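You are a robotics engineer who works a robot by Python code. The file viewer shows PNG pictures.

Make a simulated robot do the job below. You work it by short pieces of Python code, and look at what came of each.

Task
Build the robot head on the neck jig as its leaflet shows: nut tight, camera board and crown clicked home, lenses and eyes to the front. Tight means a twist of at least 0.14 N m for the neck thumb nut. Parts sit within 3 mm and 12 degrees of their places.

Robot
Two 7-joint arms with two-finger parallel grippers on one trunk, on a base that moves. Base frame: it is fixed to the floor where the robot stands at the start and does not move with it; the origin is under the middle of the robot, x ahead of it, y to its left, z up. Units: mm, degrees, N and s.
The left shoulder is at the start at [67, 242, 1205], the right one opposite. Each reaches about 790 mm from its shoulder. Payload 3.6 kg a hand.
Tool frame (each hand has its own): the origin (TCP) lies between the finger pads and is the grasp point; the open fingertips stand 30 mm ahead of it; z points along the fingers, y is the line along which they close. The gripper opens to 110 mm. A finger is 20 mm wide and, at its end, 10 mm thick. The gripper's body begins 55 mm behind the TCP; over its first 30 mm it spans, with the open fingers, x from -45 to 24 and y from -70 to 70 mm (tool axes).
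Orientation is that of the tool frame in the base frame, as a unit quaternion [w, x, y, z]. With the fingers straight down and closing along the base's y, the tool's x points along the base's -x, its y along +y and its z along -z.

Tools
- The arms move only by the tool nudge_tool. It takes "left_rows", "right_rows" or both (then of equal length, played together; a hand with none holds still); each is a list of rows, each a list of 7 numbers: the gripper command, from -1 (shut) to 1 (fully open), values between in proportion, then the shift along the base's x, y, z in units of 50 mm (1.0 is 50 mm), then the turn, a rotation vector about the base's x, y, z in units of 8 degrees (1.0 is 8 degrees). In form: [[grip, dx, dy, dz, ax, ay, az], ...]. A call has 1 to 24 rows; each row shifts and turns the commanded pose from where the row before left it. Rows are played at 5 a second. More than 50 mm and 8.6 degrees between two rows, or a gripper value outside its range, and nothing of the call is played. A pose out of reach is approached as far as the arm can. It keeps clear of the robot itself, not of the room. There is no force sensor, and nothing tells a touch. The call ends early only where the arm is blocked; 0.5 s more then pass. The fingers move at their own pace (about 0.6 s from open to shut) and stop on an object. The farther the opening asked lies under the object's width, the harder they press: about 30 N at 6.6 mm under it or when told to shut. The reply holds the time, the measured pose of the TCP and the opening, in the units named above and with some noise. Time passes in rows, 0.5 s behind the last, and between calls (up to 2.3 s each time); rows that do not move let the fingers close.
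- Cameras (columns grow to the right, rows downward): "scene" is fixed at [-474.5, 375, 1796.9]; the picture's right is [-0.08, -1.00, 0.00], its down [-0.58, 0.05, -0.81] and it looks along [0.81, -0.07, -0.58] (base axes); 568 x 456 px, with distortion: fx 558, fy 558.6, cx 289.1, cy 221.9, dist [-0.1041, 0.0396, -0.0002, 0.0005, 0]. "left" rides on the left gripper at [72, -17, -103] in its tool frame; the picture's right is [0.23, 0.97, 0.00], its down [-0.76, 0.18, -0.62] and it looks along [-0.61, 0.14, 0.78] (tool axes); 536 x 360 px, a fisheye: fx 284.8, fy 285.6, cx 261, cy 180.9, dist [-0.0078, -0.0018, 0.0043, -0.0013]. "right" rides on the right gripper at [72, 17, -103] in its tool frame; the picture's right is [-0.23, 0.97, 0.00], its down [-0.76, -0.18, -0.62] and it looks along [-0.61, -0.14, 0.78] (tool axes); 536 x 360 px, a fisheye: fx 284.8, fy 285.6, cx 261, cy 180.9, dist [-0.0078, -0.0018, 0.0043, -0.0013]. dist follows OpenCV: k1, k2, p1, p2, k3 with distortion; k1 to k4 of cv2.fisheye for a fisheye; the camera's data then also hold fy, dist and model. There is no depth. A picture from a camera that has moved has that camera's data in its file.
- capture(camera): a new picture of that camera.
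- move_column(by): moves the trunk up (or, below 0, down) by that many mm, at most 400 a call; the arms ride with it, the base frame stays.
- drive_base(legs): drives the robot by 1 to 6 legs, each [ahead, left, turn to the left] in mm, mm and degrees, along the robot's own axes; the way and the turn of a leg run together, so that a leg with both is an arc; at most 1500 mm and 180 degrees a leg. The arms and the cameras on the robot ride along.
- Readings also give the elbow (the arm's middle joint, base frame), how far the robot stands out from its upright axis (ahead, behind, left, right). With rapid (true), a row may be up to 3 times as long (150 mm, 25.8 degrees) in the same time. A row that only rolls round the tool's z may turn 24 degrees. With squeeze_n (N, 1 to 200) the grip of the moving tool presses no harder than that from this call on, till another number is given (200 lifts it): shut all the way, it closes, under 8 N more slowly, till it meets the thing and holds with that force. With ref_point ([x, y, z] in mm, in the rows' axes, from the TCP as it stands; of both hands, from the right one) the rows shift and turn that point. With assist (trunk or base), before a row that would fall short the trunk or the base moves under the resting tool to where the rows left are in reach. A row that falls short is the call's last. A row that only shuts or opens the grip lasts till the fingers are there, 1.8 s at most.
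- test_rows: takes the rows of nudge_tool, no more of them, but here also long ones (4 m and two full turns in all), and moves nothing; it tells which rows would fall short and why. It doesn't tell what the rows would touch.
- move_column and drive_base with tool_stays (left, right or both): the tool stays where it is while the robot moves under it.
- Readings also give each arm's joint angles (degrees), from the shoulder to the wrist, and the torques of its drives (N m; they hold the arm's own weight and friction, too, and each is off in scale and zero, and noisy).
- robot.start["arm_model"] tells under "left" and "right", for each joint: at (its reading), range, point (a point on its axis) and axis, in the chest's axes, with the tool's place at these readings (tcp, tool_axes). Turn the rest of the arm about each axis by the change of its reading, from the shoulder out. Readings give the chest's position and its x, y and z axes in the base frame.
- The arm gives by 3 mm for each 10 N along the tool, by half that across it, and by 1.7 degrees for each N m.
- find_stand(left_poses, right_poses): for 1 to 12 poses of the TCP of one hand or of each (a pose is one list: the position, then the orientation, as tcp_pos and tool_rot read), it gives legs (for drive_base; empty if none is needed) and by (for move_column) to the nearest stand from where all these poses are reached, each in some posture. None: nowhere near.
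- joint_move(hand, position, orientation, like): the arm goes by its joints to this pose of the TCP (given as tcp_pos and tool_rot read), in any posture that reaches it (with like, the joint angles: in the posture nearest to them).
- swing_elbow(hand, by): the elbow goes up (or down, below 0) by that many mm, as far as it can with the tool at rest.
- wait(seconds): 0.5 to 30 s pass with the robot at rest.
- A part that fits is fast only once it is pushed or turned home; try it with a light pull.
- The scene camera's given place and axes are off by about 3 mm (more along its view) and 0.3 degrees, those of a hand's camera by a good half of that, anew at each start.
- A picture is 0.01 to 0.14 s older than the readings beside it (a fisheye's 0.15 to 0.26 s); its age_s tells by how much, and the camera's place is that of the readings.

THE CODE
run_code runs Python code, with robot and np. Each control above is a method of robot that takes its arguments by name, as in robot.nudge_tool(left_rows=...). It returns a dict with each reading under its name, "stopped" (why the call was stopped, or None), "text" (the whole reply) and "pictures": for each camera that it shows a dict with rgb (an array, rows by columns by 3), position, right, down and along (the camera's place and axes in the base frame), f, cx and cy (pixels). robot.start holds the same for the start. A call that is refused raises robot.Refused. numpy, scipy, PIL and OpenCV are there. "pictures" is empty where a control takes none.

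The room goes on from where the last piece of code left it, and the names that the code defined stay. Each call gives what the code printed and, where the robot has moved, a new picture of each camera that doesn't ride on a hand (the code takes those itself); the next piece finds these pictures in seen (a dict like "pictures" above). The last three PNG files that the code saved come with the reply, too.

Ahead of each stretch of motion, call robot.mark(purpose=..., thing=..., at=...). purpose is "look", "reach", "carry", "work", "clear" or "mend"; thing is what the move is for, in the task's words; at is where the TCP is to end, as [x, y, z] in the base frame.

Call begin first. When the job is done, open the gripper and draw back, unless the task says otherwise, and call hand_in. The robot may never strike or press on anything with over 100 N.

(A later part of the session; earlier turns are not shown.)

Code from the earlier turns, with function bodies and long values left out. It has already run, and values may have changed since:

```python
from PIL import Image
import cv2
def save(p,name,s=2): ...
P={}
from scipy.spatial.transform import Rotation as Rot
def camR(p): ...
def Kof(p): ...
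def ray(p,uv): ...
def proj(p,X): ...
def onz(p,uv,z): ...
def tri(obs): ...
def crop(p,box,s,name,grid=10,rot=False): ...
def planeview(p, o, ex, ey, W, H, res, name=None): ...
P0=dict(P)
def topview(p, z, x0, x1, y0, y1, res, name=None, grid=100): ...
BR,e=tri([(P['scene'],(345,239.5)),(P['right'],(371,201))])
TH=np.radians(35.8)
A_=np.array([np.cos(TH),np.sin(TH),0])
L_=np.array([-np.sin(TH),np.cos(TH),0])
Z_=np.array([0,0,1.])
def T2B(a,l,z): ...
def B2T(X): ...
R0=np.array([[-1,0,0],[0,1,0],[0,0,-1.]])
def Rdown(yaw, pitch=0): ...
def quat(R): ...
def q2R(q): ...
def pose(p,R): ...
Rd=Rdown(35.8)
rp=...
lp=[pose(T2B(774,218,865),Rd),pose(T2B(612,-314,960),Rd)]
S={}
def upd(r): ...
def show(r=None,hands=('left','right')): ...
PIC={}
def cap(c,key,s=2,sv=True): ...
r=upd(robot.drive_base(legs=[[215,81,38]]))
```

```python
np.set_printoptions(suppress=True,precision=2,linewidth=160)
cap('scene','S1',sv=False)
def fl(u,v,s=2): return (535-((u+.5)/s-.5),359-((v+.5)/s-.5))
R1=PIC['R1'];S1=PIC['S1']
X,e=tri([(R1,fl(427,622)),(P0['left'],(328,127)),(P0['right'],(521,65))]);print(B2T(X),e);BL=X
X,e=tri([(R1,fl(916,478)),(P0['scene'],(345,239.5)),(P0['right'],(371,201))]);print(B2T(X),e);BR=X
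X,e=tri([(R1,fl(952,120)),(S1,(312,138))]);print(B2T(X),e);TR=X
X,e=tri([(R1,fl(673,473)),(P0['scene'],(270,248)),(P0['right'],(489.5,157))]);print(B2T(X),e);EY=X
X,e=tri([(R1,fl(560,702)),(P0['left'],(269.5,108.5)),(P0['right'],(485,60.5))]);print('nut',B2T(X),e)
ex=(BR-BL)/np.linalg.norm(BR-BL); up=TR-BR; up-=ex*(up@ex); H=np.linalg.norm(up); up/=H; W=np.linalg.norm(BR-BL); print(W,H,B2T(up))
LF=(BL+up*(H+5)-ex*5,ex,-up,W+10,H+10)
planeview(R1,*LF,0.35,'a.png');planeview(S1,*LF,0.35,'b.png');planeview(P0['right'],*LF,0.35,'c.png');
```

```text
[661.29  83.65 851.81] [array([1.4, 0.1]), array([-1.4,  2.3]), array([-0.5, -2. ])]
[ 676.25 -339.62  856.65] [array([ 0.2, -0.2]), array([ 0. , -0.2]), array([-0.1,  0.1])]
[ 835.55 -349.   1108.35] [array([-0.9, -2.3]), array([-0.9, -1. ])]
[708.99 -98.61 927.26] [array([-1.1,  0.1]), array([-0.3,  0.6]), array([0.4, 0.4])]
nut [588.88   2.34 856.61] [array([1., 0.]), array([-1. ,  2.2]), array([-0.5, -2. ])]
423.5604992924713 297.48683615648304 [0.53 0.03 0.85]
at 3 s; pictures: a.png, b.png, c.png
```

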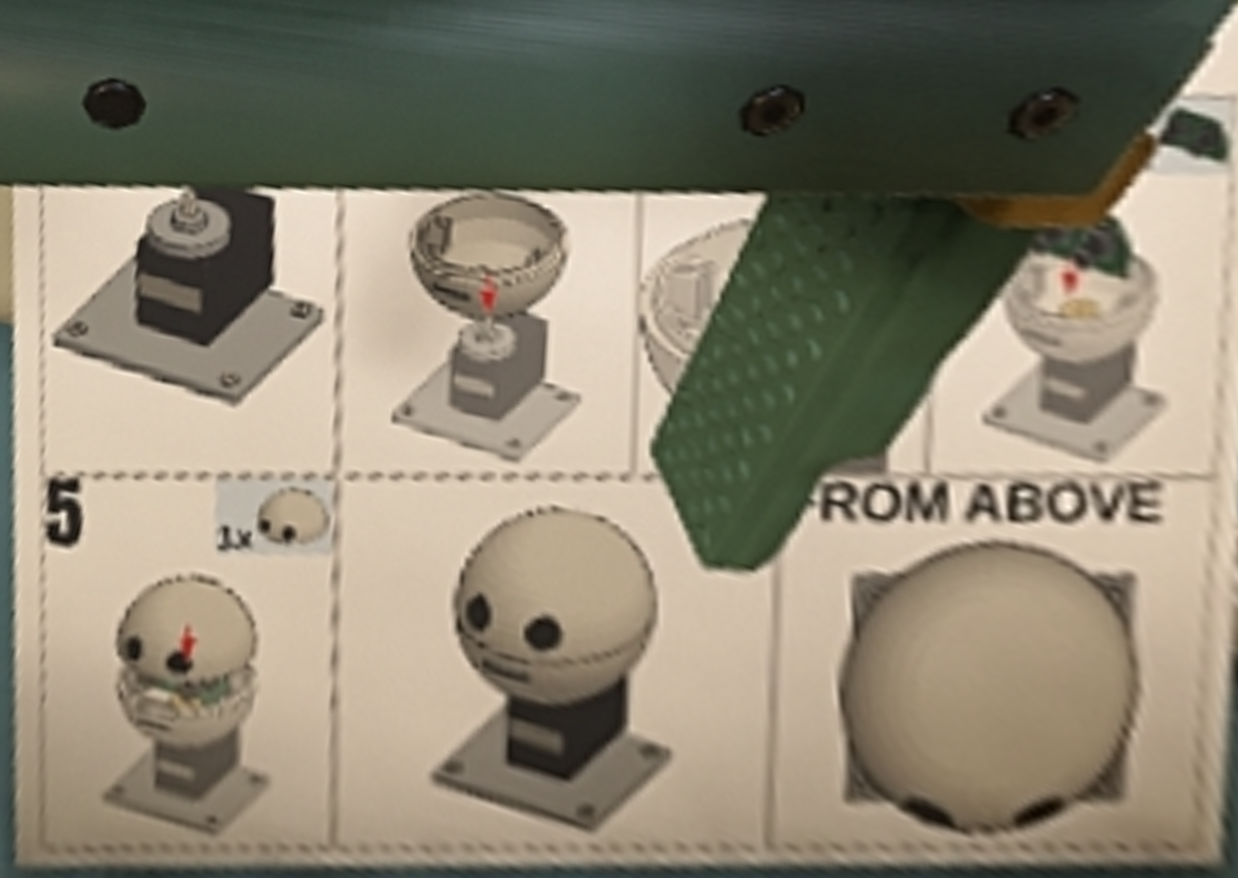

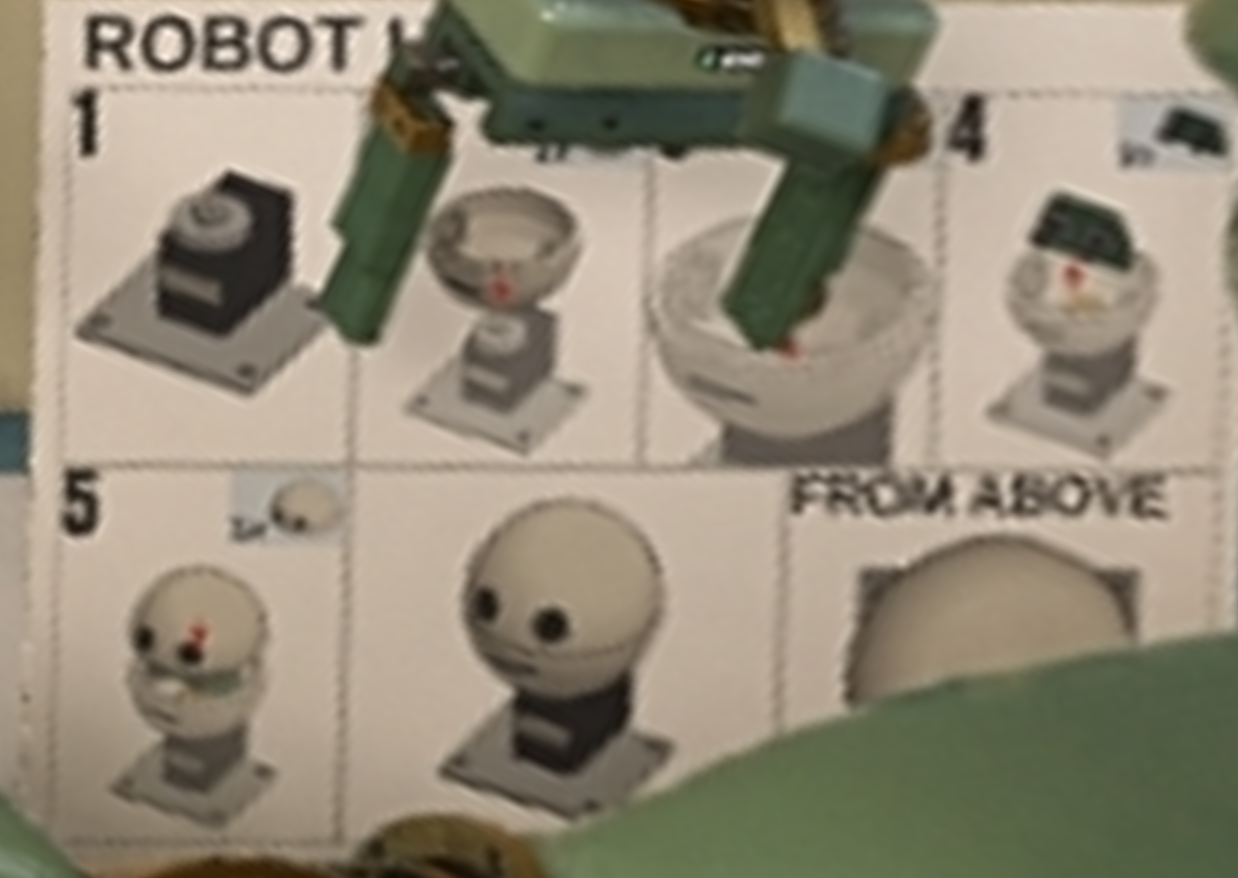

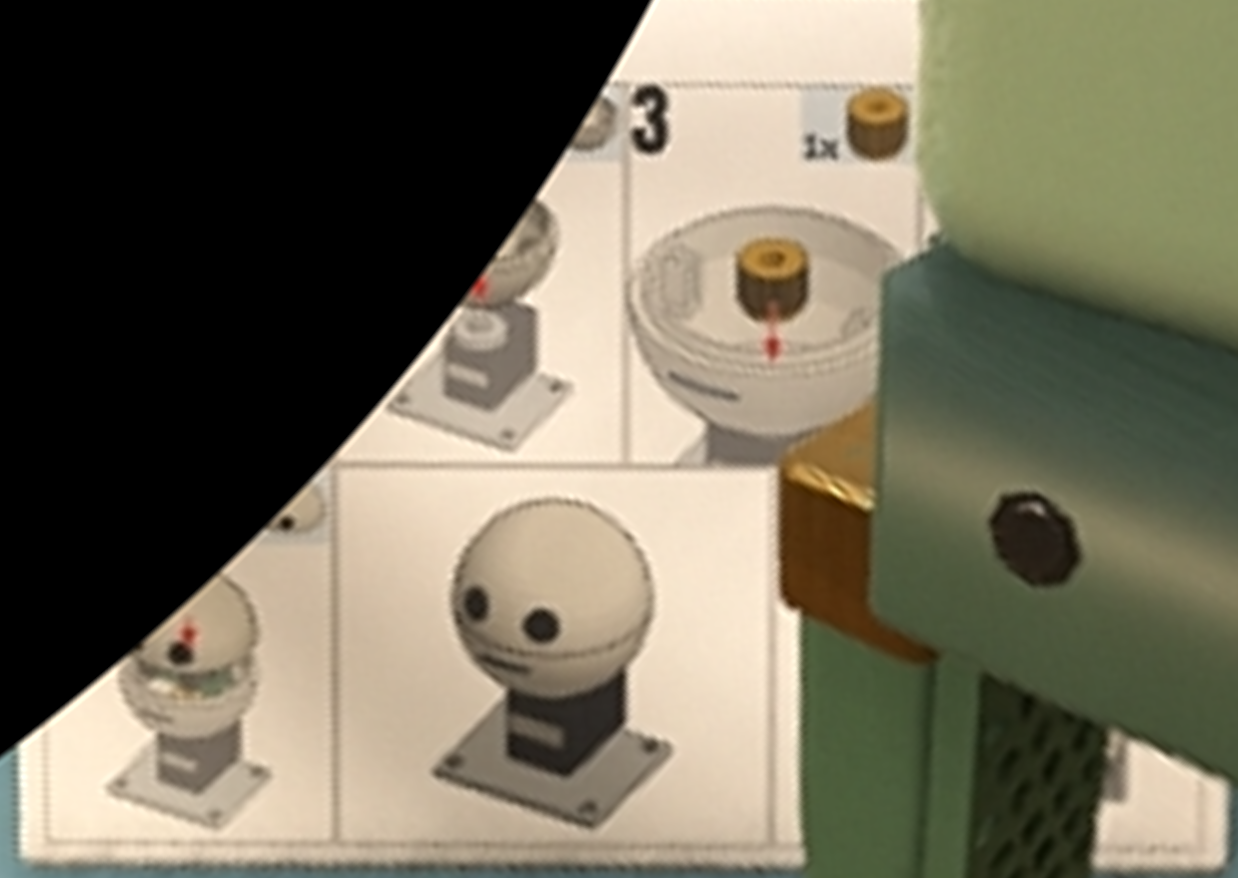

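```python
from scipy.spatial.transform import Slerp
CMD={h:[np.array(S[h+'_tcp_pos'],float),q2R(S[h+'_tool_rot'])] for h in('left','right')}
GR={'left':1.0,'right':1.0}
def g_of(w): return float(np.clip(w/55.-1,-1,1))
def Rt(yaw=0,pitch=0): return Rdown(35.8+yaw,pitch)
def mkrows(h,wps,v=35,w=7,ease=True,nmin=1,n=None):
    # wps: list of (pos_base,R,grip or None); polyline resampled with smooth speed
    ps=[CMD[h][0]]+[np.array(x[0],float) for x in wps]; Rs=[CMD[h][1]]+[x[1] for x in wps]
    gs=[GR[h]]
    for x in wps: gs.append(gs[-1] if len(x)<3 or x[2] is None else x[2])
    seg=[max(np.linalg.norm(ps[i+1]-ps[i])/v,np.degrees(Rot.from_matrix(Rs[i+1]@Rs[i].T).magnitude())/w,1e-3) for i in range(len(wps))]
    cum=np.r_[0,np.cumsum(seg)]; T=cum[-1]
    if n is None: n=max(nmin,int(np.ceil(T))+(1 if ease and T>1.5 else 0))
    wt=np.ones(n)
    if ease and n>2: wt[0]=wt[-1]=0.5
    s=np.cumsum(wt)/wt.sum()*T; s[-1]=T
    sl=Slerp(cum,Rot.from_matrix(Rs)); rows=[]; p0,Rp=ps[0],Rs[0]
    for t in s:
        t=min(t,T); p=np.array([np.interp(t,cum,[q[k] for q in ps]) for k in range(3)]); R=sl(t).as_matrix()
        rows.append([float(np.interp(t,cum,gs))]+list(map(float,(p-p0)/50))+list(map(float,Rot.from_matrix(R@Rp.T).as_rotvec(degrees=True)/8)))
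        p0,Rp=p,R
    return rows,(ps[-1],Rs[-1],gs[-1])
def play(h,rows,end,**kw):
    r=None
    for i in range(0,len(rows),24):
        r=upd(robot.nudge_tool(**{h+'_rows':rows[i:i+24]},**kw))
        if r['stopped']: 
            print('STOP',r['text']); CMD[h]=[np.array(S[h+'_tcp_pos'],float),q2R(S[h+'_tool_rot'])]; return r
    CMD[h]=[np.array(end[0]),end[1]]; GR[h]=end[2]
    return r
def go(h,wps,v=35,w=7,nmin=1,ease=True,**kw):
    rows,end=mkrows(h,wps,v,w,ease,nmin)
    r=play(h,rows,end,**kw); show(r,(h,)); print(' err T',B2T(np.array(S[h+'_tcp_pos'])-CMD[h][0]),len(rows),'rows')
    return r
def test(h,wps,**k):
    rows,_=mkrows(h,wps,**k); print(robot.test_rows(**{h+'_rows':rows[:24]})['text'])
def mark(purpose,thing,p): robot.mark(purpose=purpose,thing=thing,at=[round(float(x),1) for x in p])
w1=[(T2B(570,-235,1100),Rt(0,18))]
test('right',w1+[(T2B(590,-390,1010),Rt(0,0)),(T2B(759,-461,900),Rt(0,0))])
mark('look','leaflet and neck jig, on the way to the chin shell',w1[-1][0])
r=go('right',w1); print(r['text']); cap('right','R2');
planeview(PIC['R2'],*LF,0.35,'a.png');
```

```text
right hand would fall short: row 8, 17, 18, 19, 20 (row 8: joint 4 at its end (1 is at the shoulder); short by 33.0 mm and 2.0 degrees; another posture of the arm reaches the last pose; with assist the robot looks for a place from which the rows are in reach)
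right T [ 579.7 -207.3 1103.1] rot [ -0.1 -15.2   0.3] w 109.6 elbowT [ 454. -487. 1286.] q [129.4, 63.1, -103.2, 143.5, -116.5, 103.2, -131.6] tau [8.99, -3.83, 5.88, -2.13, -0.21, -0.09, 0.01]
t 5.4 base [175.8, 141.5, 37.5] chestT [ 275.   15. 1207.]
 err T [ 9.69 27.75  3.1 ] 9 rows
t: 5.4
left_tcp_pos: [275.9, 606.6, 1184.0]
left_tool_rot: [-0.001, -0.323, 0.946, 0.0]
left_grip_width: 110.2
left_joint angles: [136.4, 67.4, -100.7, 120.9, 163.8, -131.0, 103.1]
left_joint torques: [9.54, -3.71, 5.24, -3.61, 0.11, -0.05, -0.19]
left_elbow: [6.5, 665.3, 1294.2]
right_tcp_pos: [591.4, 171.0, 1103.1]
right_tool_rot: [0.126, -0.307, 0.943, 0.04]
right_grip_width: 109.6
right_joint angles: [129.4, 63.1, -103.2, 143.5, -116.5, 103.2, -131.6]
right_joint torques: [8.99, -3.83, 5.88, -2.13, -0.21, -0.09, 0.01]
right_elbow: [653.1, -129.8, 1285.5]
right hand out of reach, approached as far as the arm can: row 8 (row 8: joint 4 at its end (1 is at the shoulder); short by 15.0 mm and 1.0 degrees)
right joints allow a turn about the tool's z of: [340.0, -40.0]
trunk travel left (down, up): [-320.0, 443.0]
robot x, y, heading: [175.8, 141.5, 37.5]
stands out: [418.0, 327.0, 587.0, 572.0]
chest position: [214.0, 172.6, 1207.1]
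chest axes: [[0.7856, 0.6049, -0.1301], [-0.6101, 0.7923, 0.0], [0.1031, 0.0794, 0.9915]]
at 5 s; pictures: scene, R2.png, a.png
```

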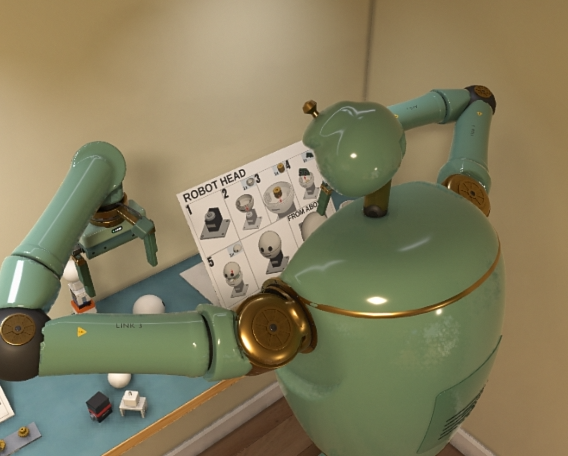

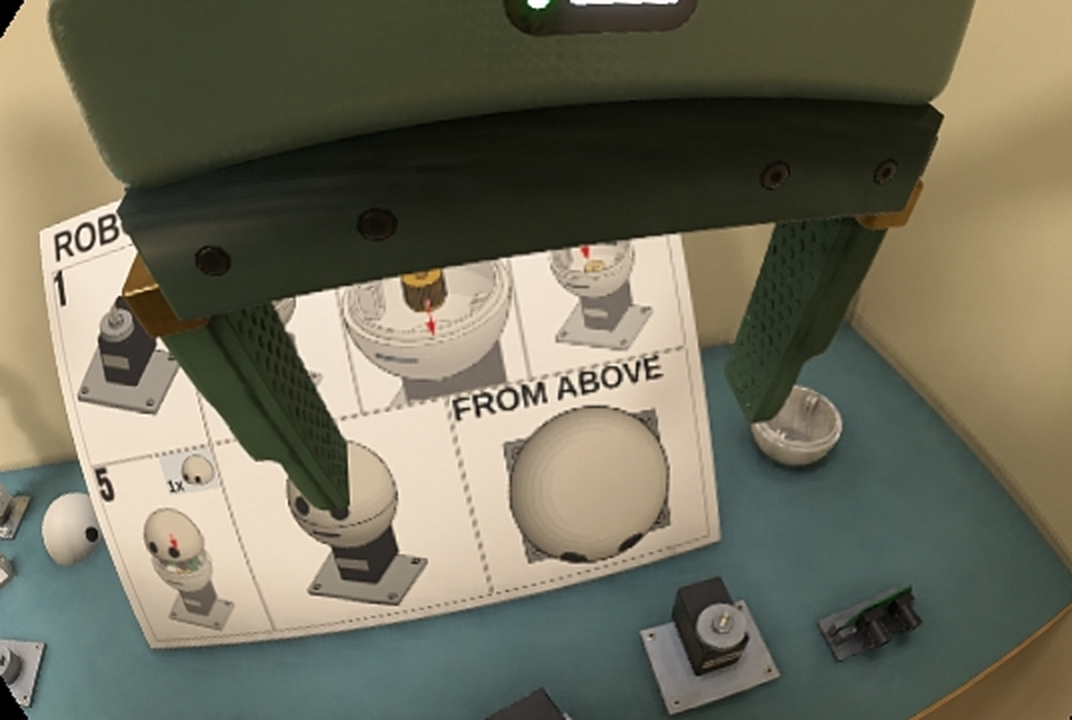

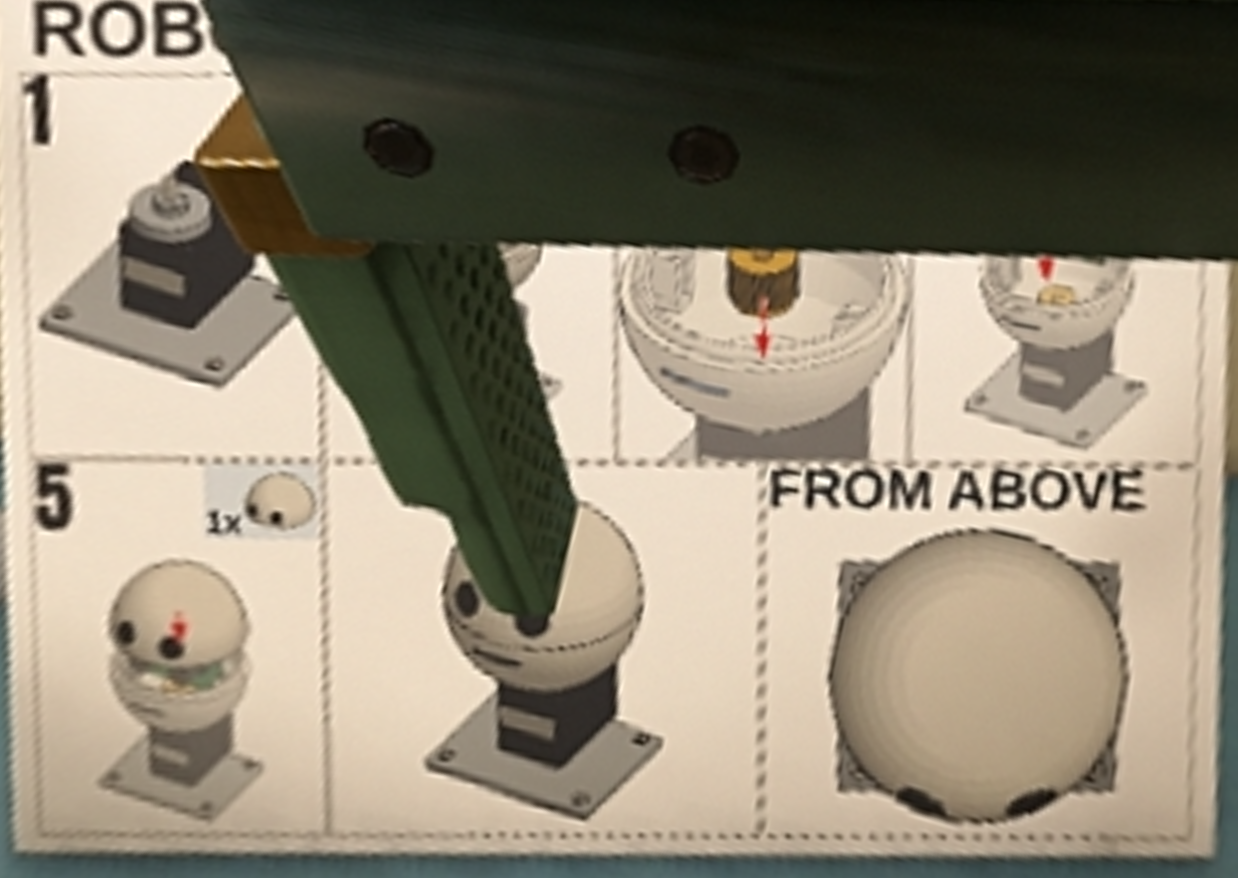

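```python
CMD['right']=[np.array(S['right_tcp_pos'],float),q2R(S['right_tool_rot'])]
AM=robot.start['arm_model']
def chest():
    return np.array(S['chest position'],float),np.array(S['chest axes'],float).T
def fk(h,q,ch=None):
    m=AM[h]; c,Rc=ch or chest(); R=np.eye(3); t=np.zeros(3); pts=[]
    for i in range(7):
        p=np.array(m['point'][i]); a=np.array(m['axis'][i]); a=a/np.linalg.norm(a)
        pts.append(R@p+t)
        Ri=Rot.from_rotvec(a*np.radians(q[i]-m['at'][i])).as_matrix()
        t=t+R@(p-Ri@p); R=R@Ri
    tcp=R@np.array(m['tcp'])+t
    return c+Rc@tcp,Rc@R@np.array(m['tool_axes']).T,np.array([c+Rc@p for p in pts])
p,R,pts=fk('right',S['right_joint angles']); print(p,S['right_tcp_pos'],Rot.from_matrix(R@q2R(S['right_tool_rot']).T).as_rotvec(degrees=True),pts[3],S['right_elbow']); print(B2T(pts))
from scipy.optimize import least_squares
def ik(h,p,R,q0,ch=None,ez=None,wq=0.002):
    rg=np.array(AM[h]['range']); q0=np.clip(np.array(q0,float),rg[:,0]+.01,rg[:,1]-.01)
    def f(q):
        pp,RR,pts=fk(h,q,ch)
        e=[pp-p,Rot.from_matrix(RR@R.T).as_rotvec(degrees=True)*3,wq*(q-q0)]
        if ez is not None: e.append([0.3*(pts[3][2]-ez)])
        return np.concatenate(e)
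    s=least_squares(f,q0,bounds=(rg[:,0],rg[:,1])); pp,RR,pts=fk(h,s.x,ch)
    return s.x,np.linalg.norm(pp-p),B2T(pts[3])
for name,T in [('bowl',(759,-461,895)),('bowl up',(759,-461,980)),('jig',(612,-314,950)),('board',(584,-421,890)),('nut',(589,2,875))]:
    for ez in (1100,1150,1200,1250,1300,1350):
        q,e,el=ik('right',T2B(*T),Rt(),S['right_joint angles'],ez=ez); print(name,ez,np.round(q),round(e,1),np.round(el))
crop(PIC['R2'],(50,0,230,180),6,'a.png',0,rot=True)
```

```text
[ 592.33  171.28 1104.39] [591.4, 171.0, 1103.1] [ 0.11 -0.05  0.11] [ 653.46 -129.27 1287.19] [653.1, -129.8, 1285.5]
[[ 299.24 -158.4  1204.77]
 [ 301.37 -226.36 1204.77]
 [ 339.91 -308.68 1227.12]
 [ 454.38 -487.09 1287.19]
 [ 497.05 -400.62 1294.38]
 [ 530.53 -207.81 1287.69]
 [ 544.97 -207.77 1234.66]]
bowl 1100 [  94.   64. -109.   82. -117.   75. -172.] 13.9 [ 469. -490. 1186.]
bowl 1150 [ 103.   62. -123.   81. -109.   69. -172.] 12.1 [ 479. -485. 1206.]
bowl 1200 [ 112.   58. -137.   80. -100.   63. -172.] 10.8 [ 490. -476. 1228.]
bowl 1250 [ 117.   55. -147.   80.  -92.   58. -172.] 10.5 [ 499. -466. 1246.]
bowl 1300 [ 117.   55. -147.   80.  -93.   59. -172.] 10.9 [ 499. -466. 1247.]
bowl 1350 [ 118.   55. -147.   81.  -93.   59. -172.] 11.6 [ 498. -466. 1248.]
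bowl up 1100 [ 107.   69. -112.   89. -120.   85. -172.] 18.7 [ 450. -502. 1217.]
bowl up 1150 [ 116.   66. -124.   88. -114.   81. -172.] 16.7 [ 456. -497. 1237.]
bowl up 1200 [ 124.   63. -136.   87. -106.   76. -172.] 15.0 [ 462. -490. 1258.]
bowl up 1250 [ 130.   59. -147.   87.  -99.   70. -172.] 13.8 [ 470. -480. 1279.]
bowl up 1300 [ 130.   58. -147.   87.  -99.   71. -172.] 13.7 [ 471. -479. 1280.]
bowl up 1350 [ 130.   58. -147.   87.  -99.   71. -172.] 13.9 [ 472. -478. 1281.]
jig 1100 [  41.   69.  -38.  125. -147.  120. -172.] 1.1 [ 399. -509. 1111.]
jig 1150 [  60.   74.  -61.  125. -137.  108. -165.] 0.0 [ 406. -517. 1150.]
jig 1200 [  99.   76. -105.  125. -126.   94. -156.] 0.0 [ 416. -518. 1200.]
jig 1250 [ 128.   70. -139.  125. -116.   80. -150.] 0.0 [ 429. -509. 1250.]
jig 1300 [ 134.   66. -147.  125. -112.   76. -148.] 2.1 [ 438. -500. 1270.]
jig 1350 [ 134.   64. -147.  124. -111.   76. -147.] 5.2 [ 445. -496. 1275.]
board 1100 [  -7.   81.   -5.  119. -137.   91. -172.] 6.0 [ 327. -534. 1150.]
board 1150 [  -2.   85.  -12.  118. -131.   87. -172.] 2.6 [ 334. -536. 1170.]
board 1200 [ 129.   88. -147.  117. -124.   79. -170.] 0.2 [ 346. -536. 1198.]
board 1250 [ 128.   86. -147.  116. -122.   79. -170.] 3.3 [ 356. -535. 1203.]
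board 1300 [ -28.  117.   -7.  117. -100.   46. -158.] 0.0 [ 414. -503. 1300.]
board 1350 [ -35.  137.  -16.  117.  -71.   21. -161.] 0.0 [ 481. -438. 1350.]
nut 1100 [  78.   18.  -96.  110. -144.  103. -116.] 0.0 [ 591. -285. 1100.]
nut 1150 [  89.   16. -108.  110. -131.   89. -107.] 0.0 [ 606. -274. 1150.]
nut 1200 [  99.   11. -119.  110. -119.   74.  -99.] 0.0 [ 614. -253. 1200.]
nut 1250 [ 109.    5. -129.  110. -107.   59.  -92.] 0.0 [ 611. -220. 1250.]
nut 1300 [ 120.   -6. -141.  110.  -90.   40.  -89.] 0.0 [ 594. -167. 1300.]
nut 1350 [ 126.  -13. -147.  110.  -76.   29.  -91.] 2.6 [ 574. -130. 1325.]
at 5 s; pictures: a.png
```

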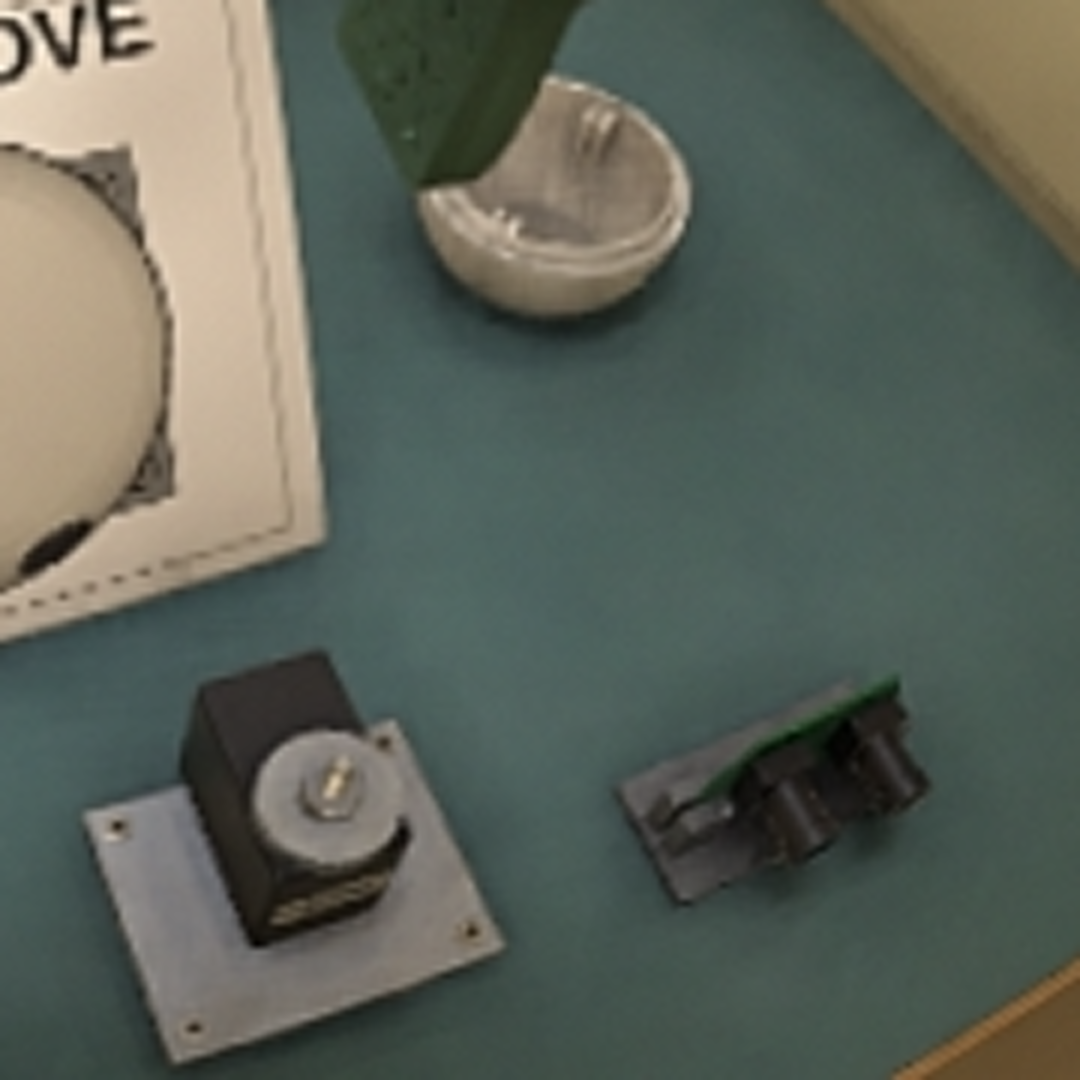

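```python
R2=PIC['R2'];L1=PIC['L1']
def cr(box,s,u,v): # coords in a rotated crop -> raw px
    x0,y0,x1,y1=box; return (x1-1-((u+.5)/s-.5), y1-1-((v+.5)/s-.5))
b=(50,0,230,180)
def T(obs):
    X,e=tri(obs); print(B2T(X),e); return B2T(X)
print('stud top');T([(R2,cr(b,6,342,762)),(R1,fl(949,551)),(P0['scene'],(357,243.5))])
print('plate FL');T([(R2,cr(b,6,172,1063)),(R1,fl(898,622)),(P0['scene'],(354.5,270.5))])
print('plate FR');T([(R2,cr(b,6,503,948)),(P0['right'],(340.5,168.5)),(P0['scene'],(373,259))])
print('plate BL');T([(R2,cr(b,6,84,815)),(R1,fl(873,557)),(P0['scene'],(338.5,259.5))])
print('slot far');T([(R2,cr(b,6,600,112)),(R1,fl(969,364)),(P0['scene'],(355,202.5))])
print('crown');T([(R1,fl(258,488)),(L1,fl(730,447)),(P0['scene'],(149,309)),(P0['left'],(405,159))])
print('eye');T([(R1,fl(291,494)),(R2,fl(92,534)),(P0['scene'],(163.3,303)),(P0['left'],(390,161))])
print('table corner far');print(B2T(onz(P0['scene'],(356.5,178),843)),B2T(onz(R2,fl(848,327),843)),B2T(onz(R2,fl(1070,598),843)))
print('wall foot',B2T(onz(P0['right'],[(115,10),(200,66),(240,95)],0)))
def stand(a,l,hd,dz=0):
    Rz=Rot.from_euler('z',35.8+hd,degrees=True).as_matrix()
    Rc=Rz@np.array([[0.9915,0,-0.1302],[0,1,0],[0.1302,0,0.9915]]).T
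    return T2B(a,l,0)+Rz@np.array([47,2,1207+dz]),Rc
def leafd(X):
    X=np.array(X).reshape(-1,3); u=np.clip((X-BL)@ex,0,W); v=np.clip((X-BL)@up,0,H)
    return np.linalg.norm(X-(BL+u[:,None]*ex+v[:,None]*up),axis=1)
for st in [(215,40,24),(225,65,2),(220,60,15)]:
  ch=stand(*st); print('stand',st)
  for name,Tt,yaw in [('bowl',(759,-461,895),-40),('jig',(612,-314,950),-90),('board',(584,-421,890),-90),('nut',(589,2,875),-30),('crown',(774,218,875),-70)]:
    for ez in (1180,1260):
        q,e,el=ik('right',T2B(*Tt),Rt(yaw),[110,60,-110,110,-116,90,-100],ch=ch,ez=ez)
        pts=fk('right',q,ch)[2]; s=np.linspace(0,1,20)[:,None]
        print(name,ez,np.round(q),round(e,1),np.round(el),'leaf',leafd(np.r_[pts[3]+s*(pts[5]-pts[3])]).min().round())
```

```text
stud top
[ 598.79 -297.8   907.3 ] [array([-1.2, -2.1]), array([-1.3,  1.3]), array([-1.2,  0.3])]
plate FL
[ 567.51 -261.52  856.96] [array([-1.7, -1.9]), array([-0.3,  0.6]), array([-1.1, -0.1])]
plate FR
[ 568.   -333.57  854.9 ] [array([-1.6, -1.4]), array([0.2, 1.1]), array([-0.9,  0.4])]
plate BL
[ 625.31 -260.93  858.51] [array([-1. , -1.7]), array([-0.4,  0.5]), array([-0.8, -0.2])]
slot far
[ 758.14 -456.47  888.89] [array([-1.2, -1.2]), array([-0.5,  0.3]), array([-1.1, -0.1])]
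crown
[781.47 217.08 857.65] [array([ 1.4, -1.6]), array([-0.2,  0.6]), array([-0.2,  0.8]), array([-1.4,  1.8])]
eye
[773.05 182.59 861.53] [array([ 0.5, -0.1]), array([ 1. , -1.5]), array([-0.4,  1.1]), array([-1.6,  2.8])]
table corner far
[[ 901.98 -621.28  843.  ]] [[ 895.42 -612.05  843.  ]] [[ 510.13 -596.45  843.  ]]
wall foot [[-210.04 -652.43    0.  ]
 [ 284.28 -642.37    0.  ]
 [ 515.9  -639.09    0.  ]]
stand (215, 40, 24)
bowl 1180 [ 117.   98. -129.   76. -112.   84. -162.] 0.0 [ 486. -443. 1180.] leaf 138.0
bowl 1260 [  -6.  105.  -34.   76.  -73.   58. -161.] 0.0 [ 533. -416. 1260.] leaf 138.0
jig 1180 [ 104.  120. -108.  133. -132.  100.  -83.] 0.0 [ 368. -465. 1180.] leaf 205.0
jig 1260 [  71.  118.  -88.  133. -118.   78.  -72.] 0.0 [ 393. -460. 1260.] leaf 205.0
board 1180 [ 101.  130. -116.  117. -127.   84. -100.] 0.0 [ 315. -459. 1180.] leaf 215.0
board 1260 [  72.  123. -105.  117. -110.   61.  -89.] 0.0 [ 361. -460. 1260.] leaf 215.0
nut 1180 [  95.   47. -119.  132. -136.   81.  -60.] 0.0 [ 669. -251. 1180.] leaf 176.0
nut 1260 [ 114.   34. -142.  132. -125.   58.  -43.] 0.0 [ 679. -192. 1260.] leaf 177.0
crown 1180 [  96.    4. -121.   53.  -93.   76.  -62.] 0.0 [ 656.  -20. 1180.] leaf 87.0
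crown 1260 [ 106.   -4. -147.   56.  -59.   60.  -63.] 3.8 [ 641.    9. 1227.] leaf 102.0
stand (225, 65, 2)
bowl 1180 [  93.   60. -109.   57. -103.   83. -166.] 0.0 [ 488. -421. 1180.] leaf 138.0
bowl 1260 [ 111.   53. -147.   59.  -73.   67. -165.] 2.2 [ 509. -404. 1227.] leaf 138.0
jig 1180 [  69.   82.  -73.  121. -129.  100.  -81.] 0.0 [ 375. -476. 1180.] leaf 205.0
jig 1260 [ 137.   77. -147.  120. -116.   83.  -72.] 1.5 [ 393. -469. 1241.] leaf 203.0
board 1180 [ 133.   94. -147.  109. -124.   83.  -94.] 0.1 [ 320. -484. 1181.] leaf 215.0
board 1260 [ -15.  105.  -14.  109. -104.   60.  -85.] 0.0 [ 364. -474. 1260.] leaf 215.0
nut 1180 [  95.   24. -115.  117. -127.   80.  -75.] 0.0 [ 598. -264. 1180.] leaf 177.0
nut 1260 [ 111.   13. -134.  117. -110.   56.  -63.] 0.0 [ 606. -211. 1260.] leaf 177.0
crown 1180 [  88.  -23. -112.   29. -102.   80.  -78.] 16.9 [ 565.  -16. 1146.] leaf 100.0
crown 1260 [  96.  -23. -131.   37.  -77.   69.  -73.] 21.6 [ 572.  -21. 1177.] leaf 100.0
stand (220, 60, 15)
bowl 1180 [  76.   83.  -89.   69. -109.   83. -164.] 0.0 [ 487. -433. 1180.] leaf 138.0
bowl 1260 [ 122.   78. -147.   68.  -92.   73. -162.] 1.3 [ 505. -424. 1215.] leaf 137.0
jig 1180 [ 110.  106. -113.  128. -131.  100.  -83.] 0.0 [ 369. -466. 1180.] leaf 205.0
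jig 1260 [  50.  107.  -65.  128. -115.   78.  -72.] 0.0 [ 392. -460. 1260.] leaf 205.0
board 1180 [ 103.  116. -117.  114. -126.   84.  -99.] 0.0 [ 316. -465. 1180.] leaf 215.0
board 1260 [  58.  111.  -89.  114. -108.   60.  -88.] 0.0 [ 361. -463. 1260.] leaf 215.0
nut 1180 [  95.   39. -117.  127. -133.   81.  -66.] 0.0 [ 641. -259. 1180.] leaf 177.0
nut 1260 [ 113.   27. -139.  127. -120.   57.  -51.] 0.0 [ 651. -203. 1260.] leaf 177.0
crown 1180 [  97.  -12. -134.   40.  -75.   74.  -73.] 0.0 [ 614.    6. 1180.] leaf 100.0
crown 1260 [ 103.  -14. -147.   48.  -57.   63.  -70.] 6.6 [ 613.   10. 1212.] leaf 105.0
at 5 s; pictures: none, as the robot has not moved
```

```python
rec=[]
for i in range(10):
    r=robot.capture(camera='right'); p=r['pictures']['right']
    if i==0: print(r['text'])
    rec.append((p,r.get('right_tcp_pos'),r.get('right_tool_rot')))
    print(p['position'],np.round(p['along']*1000,1),np.round(p['right']*1000,1),r.get('right_tcp_pos'),r.get('right_tool_rot'),p['age_s'],r.get('t'))
print(np.std([x[0]['rgb'].astype(float) for x in rec],axis=0).mean())
wA=[(T2B(605,-285,975),Rt(-10,0))]
test('right',wA+[(T2B(655,-385,985),Rt(-25,0)),(T2B(745,-455,970),Rt(-40,0)),(T2B(759,-461,900),Rt(-40,0))])
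```

```text
taken
[ 504.5  128.  1185.3] [ 723.3  351.2 -594.4] [-396.4  916.2   59.1] None None 0.252 None
[ 504.5  128.  1185.3] [ 723.3  351.2 -594.4] [-396.4  916.2   59.1] None None 0.252 None
[ 504.5  128.  1185.3] [ 723.3  351.2 -594.4] [-396.4  916.2   59.1] None None 0.252 None
[ 504.5  128.  1185.3] [ 723.3  351.2 -594.4] [-396.4  916.2   59.1] None None 0.252 None
[ 504.5  128.  1185.3] [ 723.3  351.2 -594.4] [-396.4  916.2   59.1] None None 0.252 None
[ 504.5  128.  1185.3] [ 723.3  351.2 -594.4] [-396.4  916.2   59.1] None None 0.252 None
[ 504.5  128.  1185.3] [ 723.3  351.2 -594.4] [-396.4  916.2   59.1] None None 0.252 None
[ 504.5  128.  1185.3] [ 723.3  351.2 -594.4] [-396.4  916.2   59.1] None None 0.252 None
[ 504.5  128.  1185.3] [ 723.3  351.2 -594.4] [-396.4  916.2   59.1] None None 0.252 None
[ 504.5  128.  1185.3] [ 723.3  351.2 -594.4] [-396.4  916.2   59.1] None None 0.252 None
4.261945139005334
every row is in reach
at 5 s; pictures: scene
```

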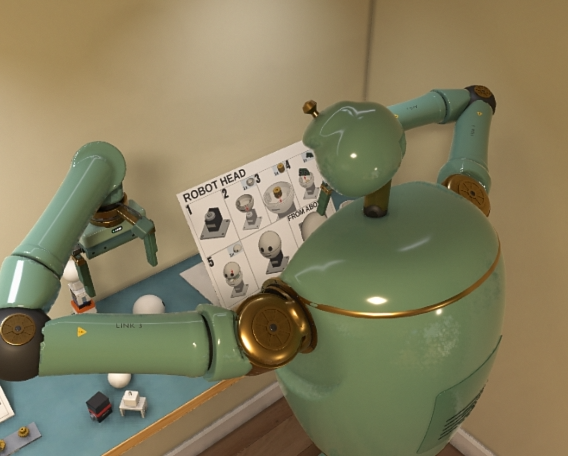

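```python
def cap(c,key,s=2,sv=True,n=6):
    ims=[]
    for i in range(n):
        r=robot.capture(camera=c); p=r['pictures'][c]; ims.append(p['rgb'].astype(float))
    p=dict(p); p['rgb']=np.clip(np.mean(ims,0)+.5,0,255).astype(np.uint8)
    if c!='scene':
        p['tcp']=np.array(S[c+'_tcp_pos']); p['R']=q2R(S[c+'_tool_rot']); p['q']=list(S[c+'_joint angles']); p['ch']=chest(); p['cmd']=[CMD[c][0].copy(),CMD[c][1].copy()]
    PIC[key]=p
    if sv:
        im=Image.fromarray(p['rgb'] if c=='scene' else p['rgb'][::-1,::-1]); im.resize((im.width*s,im.height*s),Image.LANCZOS).save(key+'.png')
    return p
for k in ['R1','R2','L1']:
    p=PIC[k]; print(p['R'].T@(p['position']-p['tcp']), np.round(p['R'].T@camR(p),4).T.tolist())
cap('right','R2',sv=False)
mark('look','neck jig stud, on the way to the chin shell',wA[-1][0])
r=go('right',wA); cap('right','R3');
p=PIC['R3']; print(p['R'].T@(p['position']-p['tcp']), np.round(p['R'].T@camR(p),4).T.tolist())
```

```text
[  73.7    15.55 -103.7 ] [[-0.2251, 0.9743, 0.001], [-0.7627, -0.1756, -0.6225], [-0.6063, -0.1409, 0.7826]]
[  70.69   16.22 -104.39] [[-0.2271, 0.9739, -0.0015], [-0.7606, -0.1783, -0.6242], [-0.6082, -0.1406, 0.7813]]
[  72.35  -16.75 -102.9 ] [[0.2271, 0.9739, -0.0003], [-0.7615, 0.1774, -0.6234], [-0.6071, 0.1418, 0.7819]]
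right T [ 604.5 -283.5  978. ] rot [  0.1  -0.8 -10. ] w 109.6 elbowT [ 430. -511. 1223.] q [112.6, 71.9, -114.9, 129.6, -121.8, 93.9, -139.4] tau [9.11, -2.42, 6.83, 0.55, 0.06, 0.06, -0.04]
t 7.7 base [175.8, 141.5, 37.5] chestT [ 275.   15. 1207.]
 err T [-0.5   1.54  3.  ] 6 rows
[  70.96   15.91 -104.08] [[-0.2258, 0.9742, -0.0003], [-0.7623, -0.1769, -0.6226], [-0.6066, -0.1404, 0.7826]]
at 8 s; pictures: scene, R3.png
```

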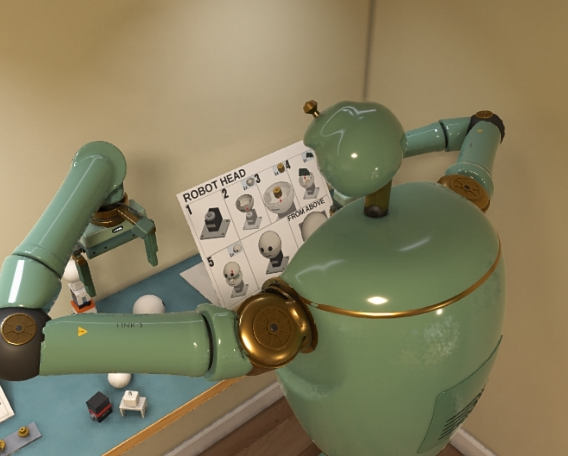

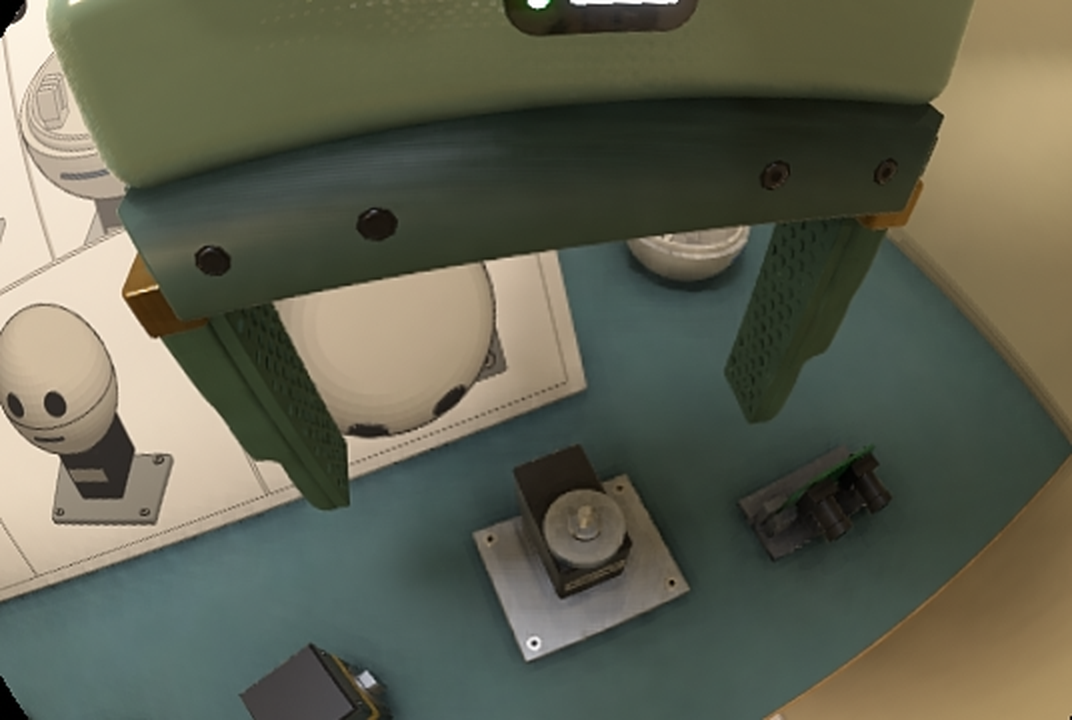

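```python
def vcam(p,X,fov_mm,n=900,name=None,upv=Z_,marks=None,gain=1.0):
    # virtual pinhole view centred on X (base frame); returns function px->raw uv
    d=np.array(X)-p['position']; D=np.linalg.norm(d); d=d/D
    rx=np.cross(d,upv); rx/=np.linalg.norm(rx); dy=np.cross(d,rx); res=fov_mm/n
    o=np.array(X)-rx*fov_mm/2-dy*fov_mm/2
    im=planeview(p,o,rx,dy,fov_mm+res/2,fov_mm+res/2,res)
    im=np.clip(255*(im/255.)**(1/gain),0,255).astype(np.uint8).copy()
    def back(u,v): return proj(p,o+u*res*rx+v*res*dy)[0]
    def fwd(Y):
        Y=np.array(Y,float).reshape(-1,3)-p['position']; Y=p['position']+Y*(D/(Y@d))[:,None]-o
        return np.c_[Y@rx,Y@dy]/res
    if marks is not None:
        for m in marks:
            for u,v in fwd(m): cv2.circle(im,(int(round(u)),int(round(v))),1,(255,0,0),-1)
    if name: Image.fromarray(im).save(name)
    return back,fwd,im
R3=cap('right','R3',sv=False,n=12); R2=PIC['R2']
b3,f3,_=vcam(R3,T2B(599,-298,880),120,1000,'a.png',gain=1.3)
bb3,fb3,_=vcam(R3,T2B(580,-415,870),100,1000,'b.png',gain=1.7)
b2,f2,_=vcam(R2,T2B(599,-298,880),120,1000,'c.png',gain=1.3)
```

```text
at 8 s; pictures: a.png, b.png, c.png
```

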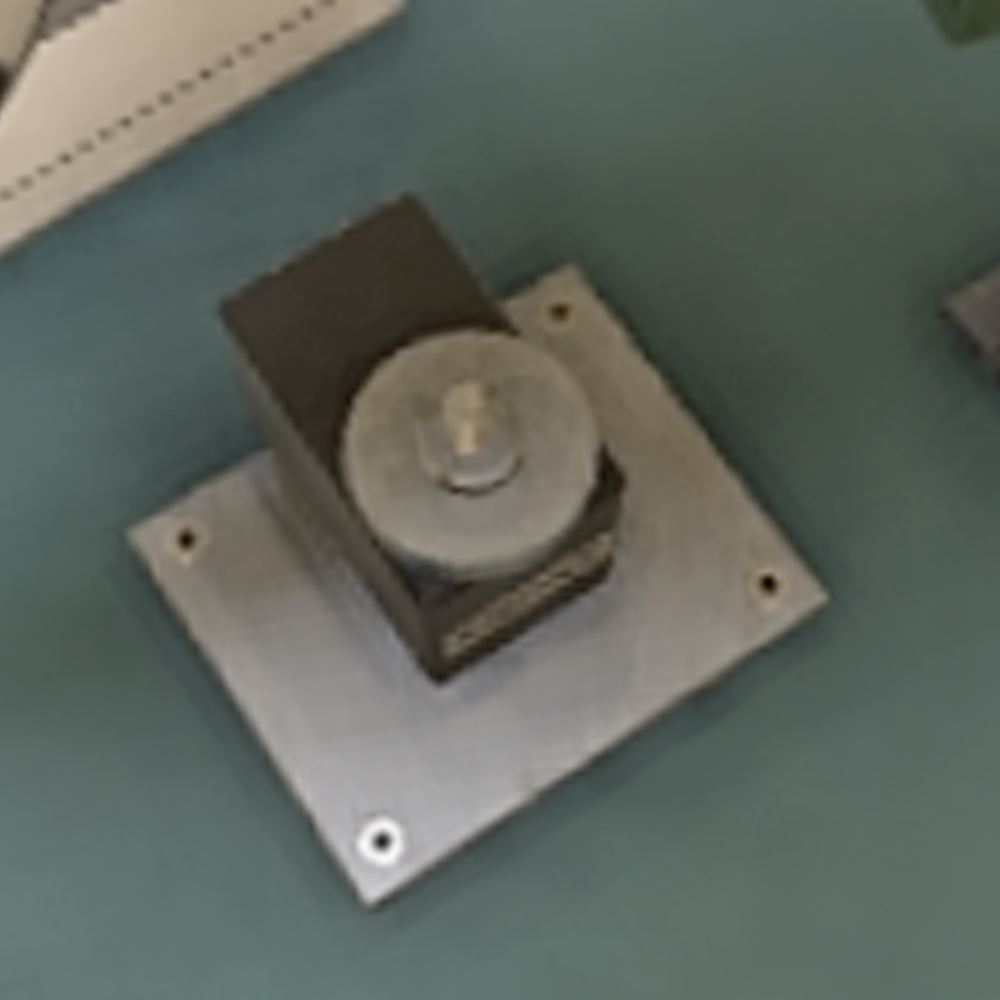

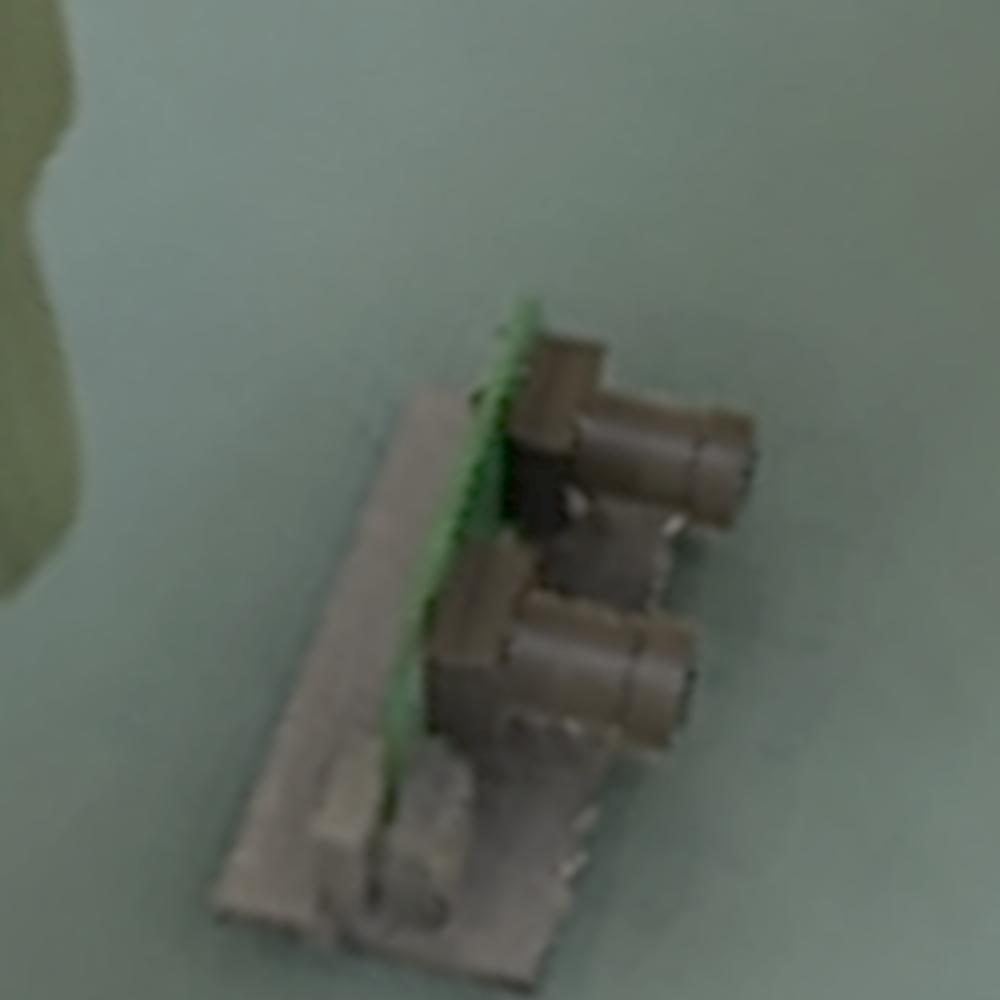

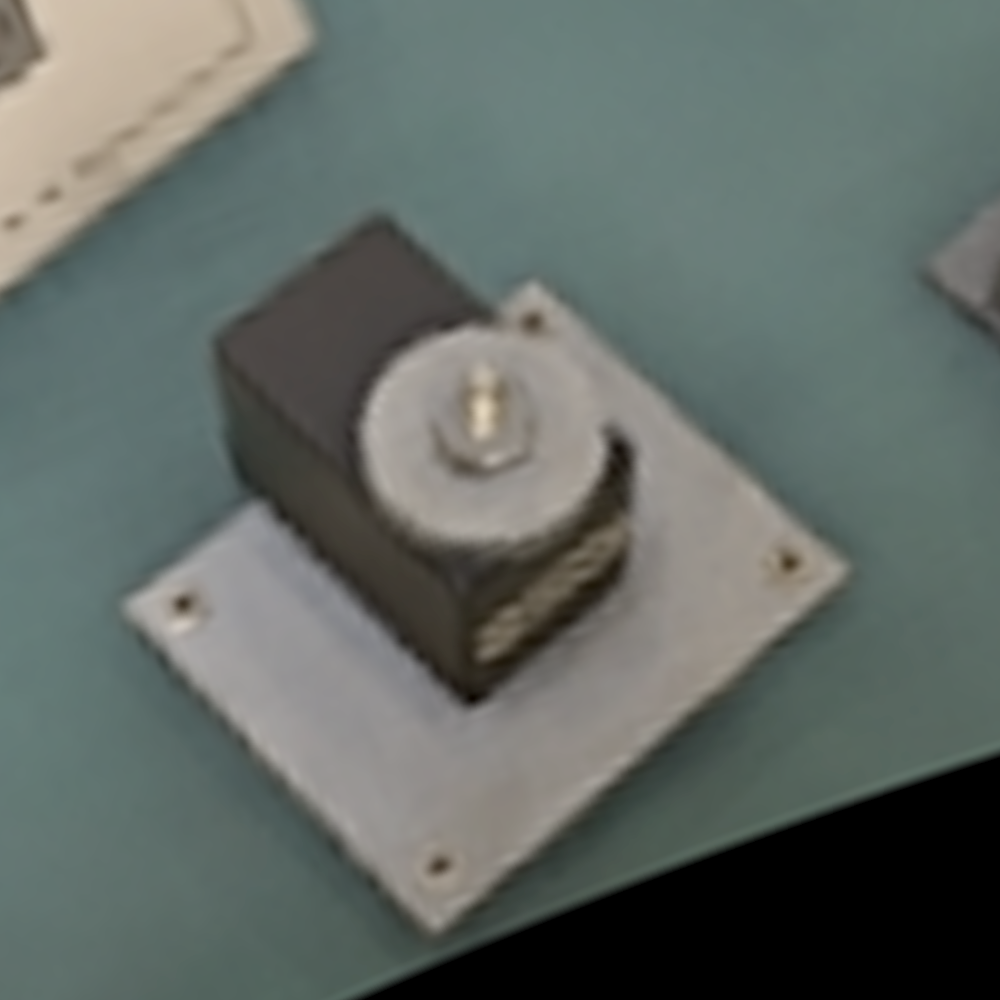

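```python
OBS={} # name -> list of (key,uv)
def add(name,key,uv): OBS.setdefault(name,{})[key]=np.array(uv,float)
for n,u3,u2 in [('sBL',(186,540),(183,604)),('sBR',(559,313),(532,322)),('sFR',(768,583),(789,562)),('sFL',(381,841),(439,865)),
   ('cBL',(127,532),(121,604)),('cBR',(571,263),(534,281)),('cFR',(829,599),(849,568)),('cFL',(371,908),(436,936)),
   ('vBL',(220,305),(217,345)),('vBR',(410,193),(382,212)),('horn',(472,447),(484,432)),('stud',(466,398),(484,372)),('lfBR',(405,5),(317,42))]:
    add(n,'R3',b3(*u3)); add(n,'R2',b2(*u2))
    X,e=tri([(PIC[k],uv) for k,uv in OBS[n].items()]); print(n,B2T(X),e)
bw2,fw2,_=vcam(R2,T2B(745,-440,875),120,900,'a.png')
bw1,fw1,_=vcam(R1,T2B(745,-440,875),120,900,'b.png')
bw0,fw0,_=vcam(P0['scene'],T2B(745,-440,875),120,900,'c.png')
```

```text
sBL [ 621.62 -264.93  863.89] [array([-0.2, -0.4]), array([0.1, 0.3])]
sBR [ 616.85 -319.54  875.58] [array([-0.4, -0.4]), array([0.2, 0.3])]
sFR [ 575.7  -325.11  860.2 ] [array([-0.9, -0.3]), array([0.6, 0.2])]
sFL [ 575.13 -265.15  863.08] [array([-0.6, -0.5]), array([0.4, 0.4])]
cBL [ 626.52 -259.15  864.61] [array([-0.2, -0.4]), array([0.1, 0.3])]
cBR [ 626.29 -328.65  864.43] [array([-0.5, -0.7]), array([0.3, 0.5])]
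cFR [ 569.81 -330.3   859.95] [array([-0.7, -0.1]), array([0.4, 0.1])]
cFL [ 569.81 -259.87  859.01] [array([-0.5, -0.4]), array([0.3, 0.3])]
vBL [ 628.47 -280.49  901.29] [array([-0.3, -0.9]), array([0.1, 0.5])]
vBR [ 626.75 -304.76  905.38] [array([-0.2, -0.5]), array([0.1, 0.3])]
horn [ 597.57 -293.79  904.66] [array([-0.4, -0.4]), array([0.2, 0.3])]
stud [ 596.05 -292.43  921.86] [array([-0.5, -0.6]), array([0.2, 0.4])]
lfBR [ 668.24 -328.94  874.33] [array([ 0. , -0.3]), array([-0. ,  0.2])]
at 8 s; pictures: a.png, b.png, c.png
```

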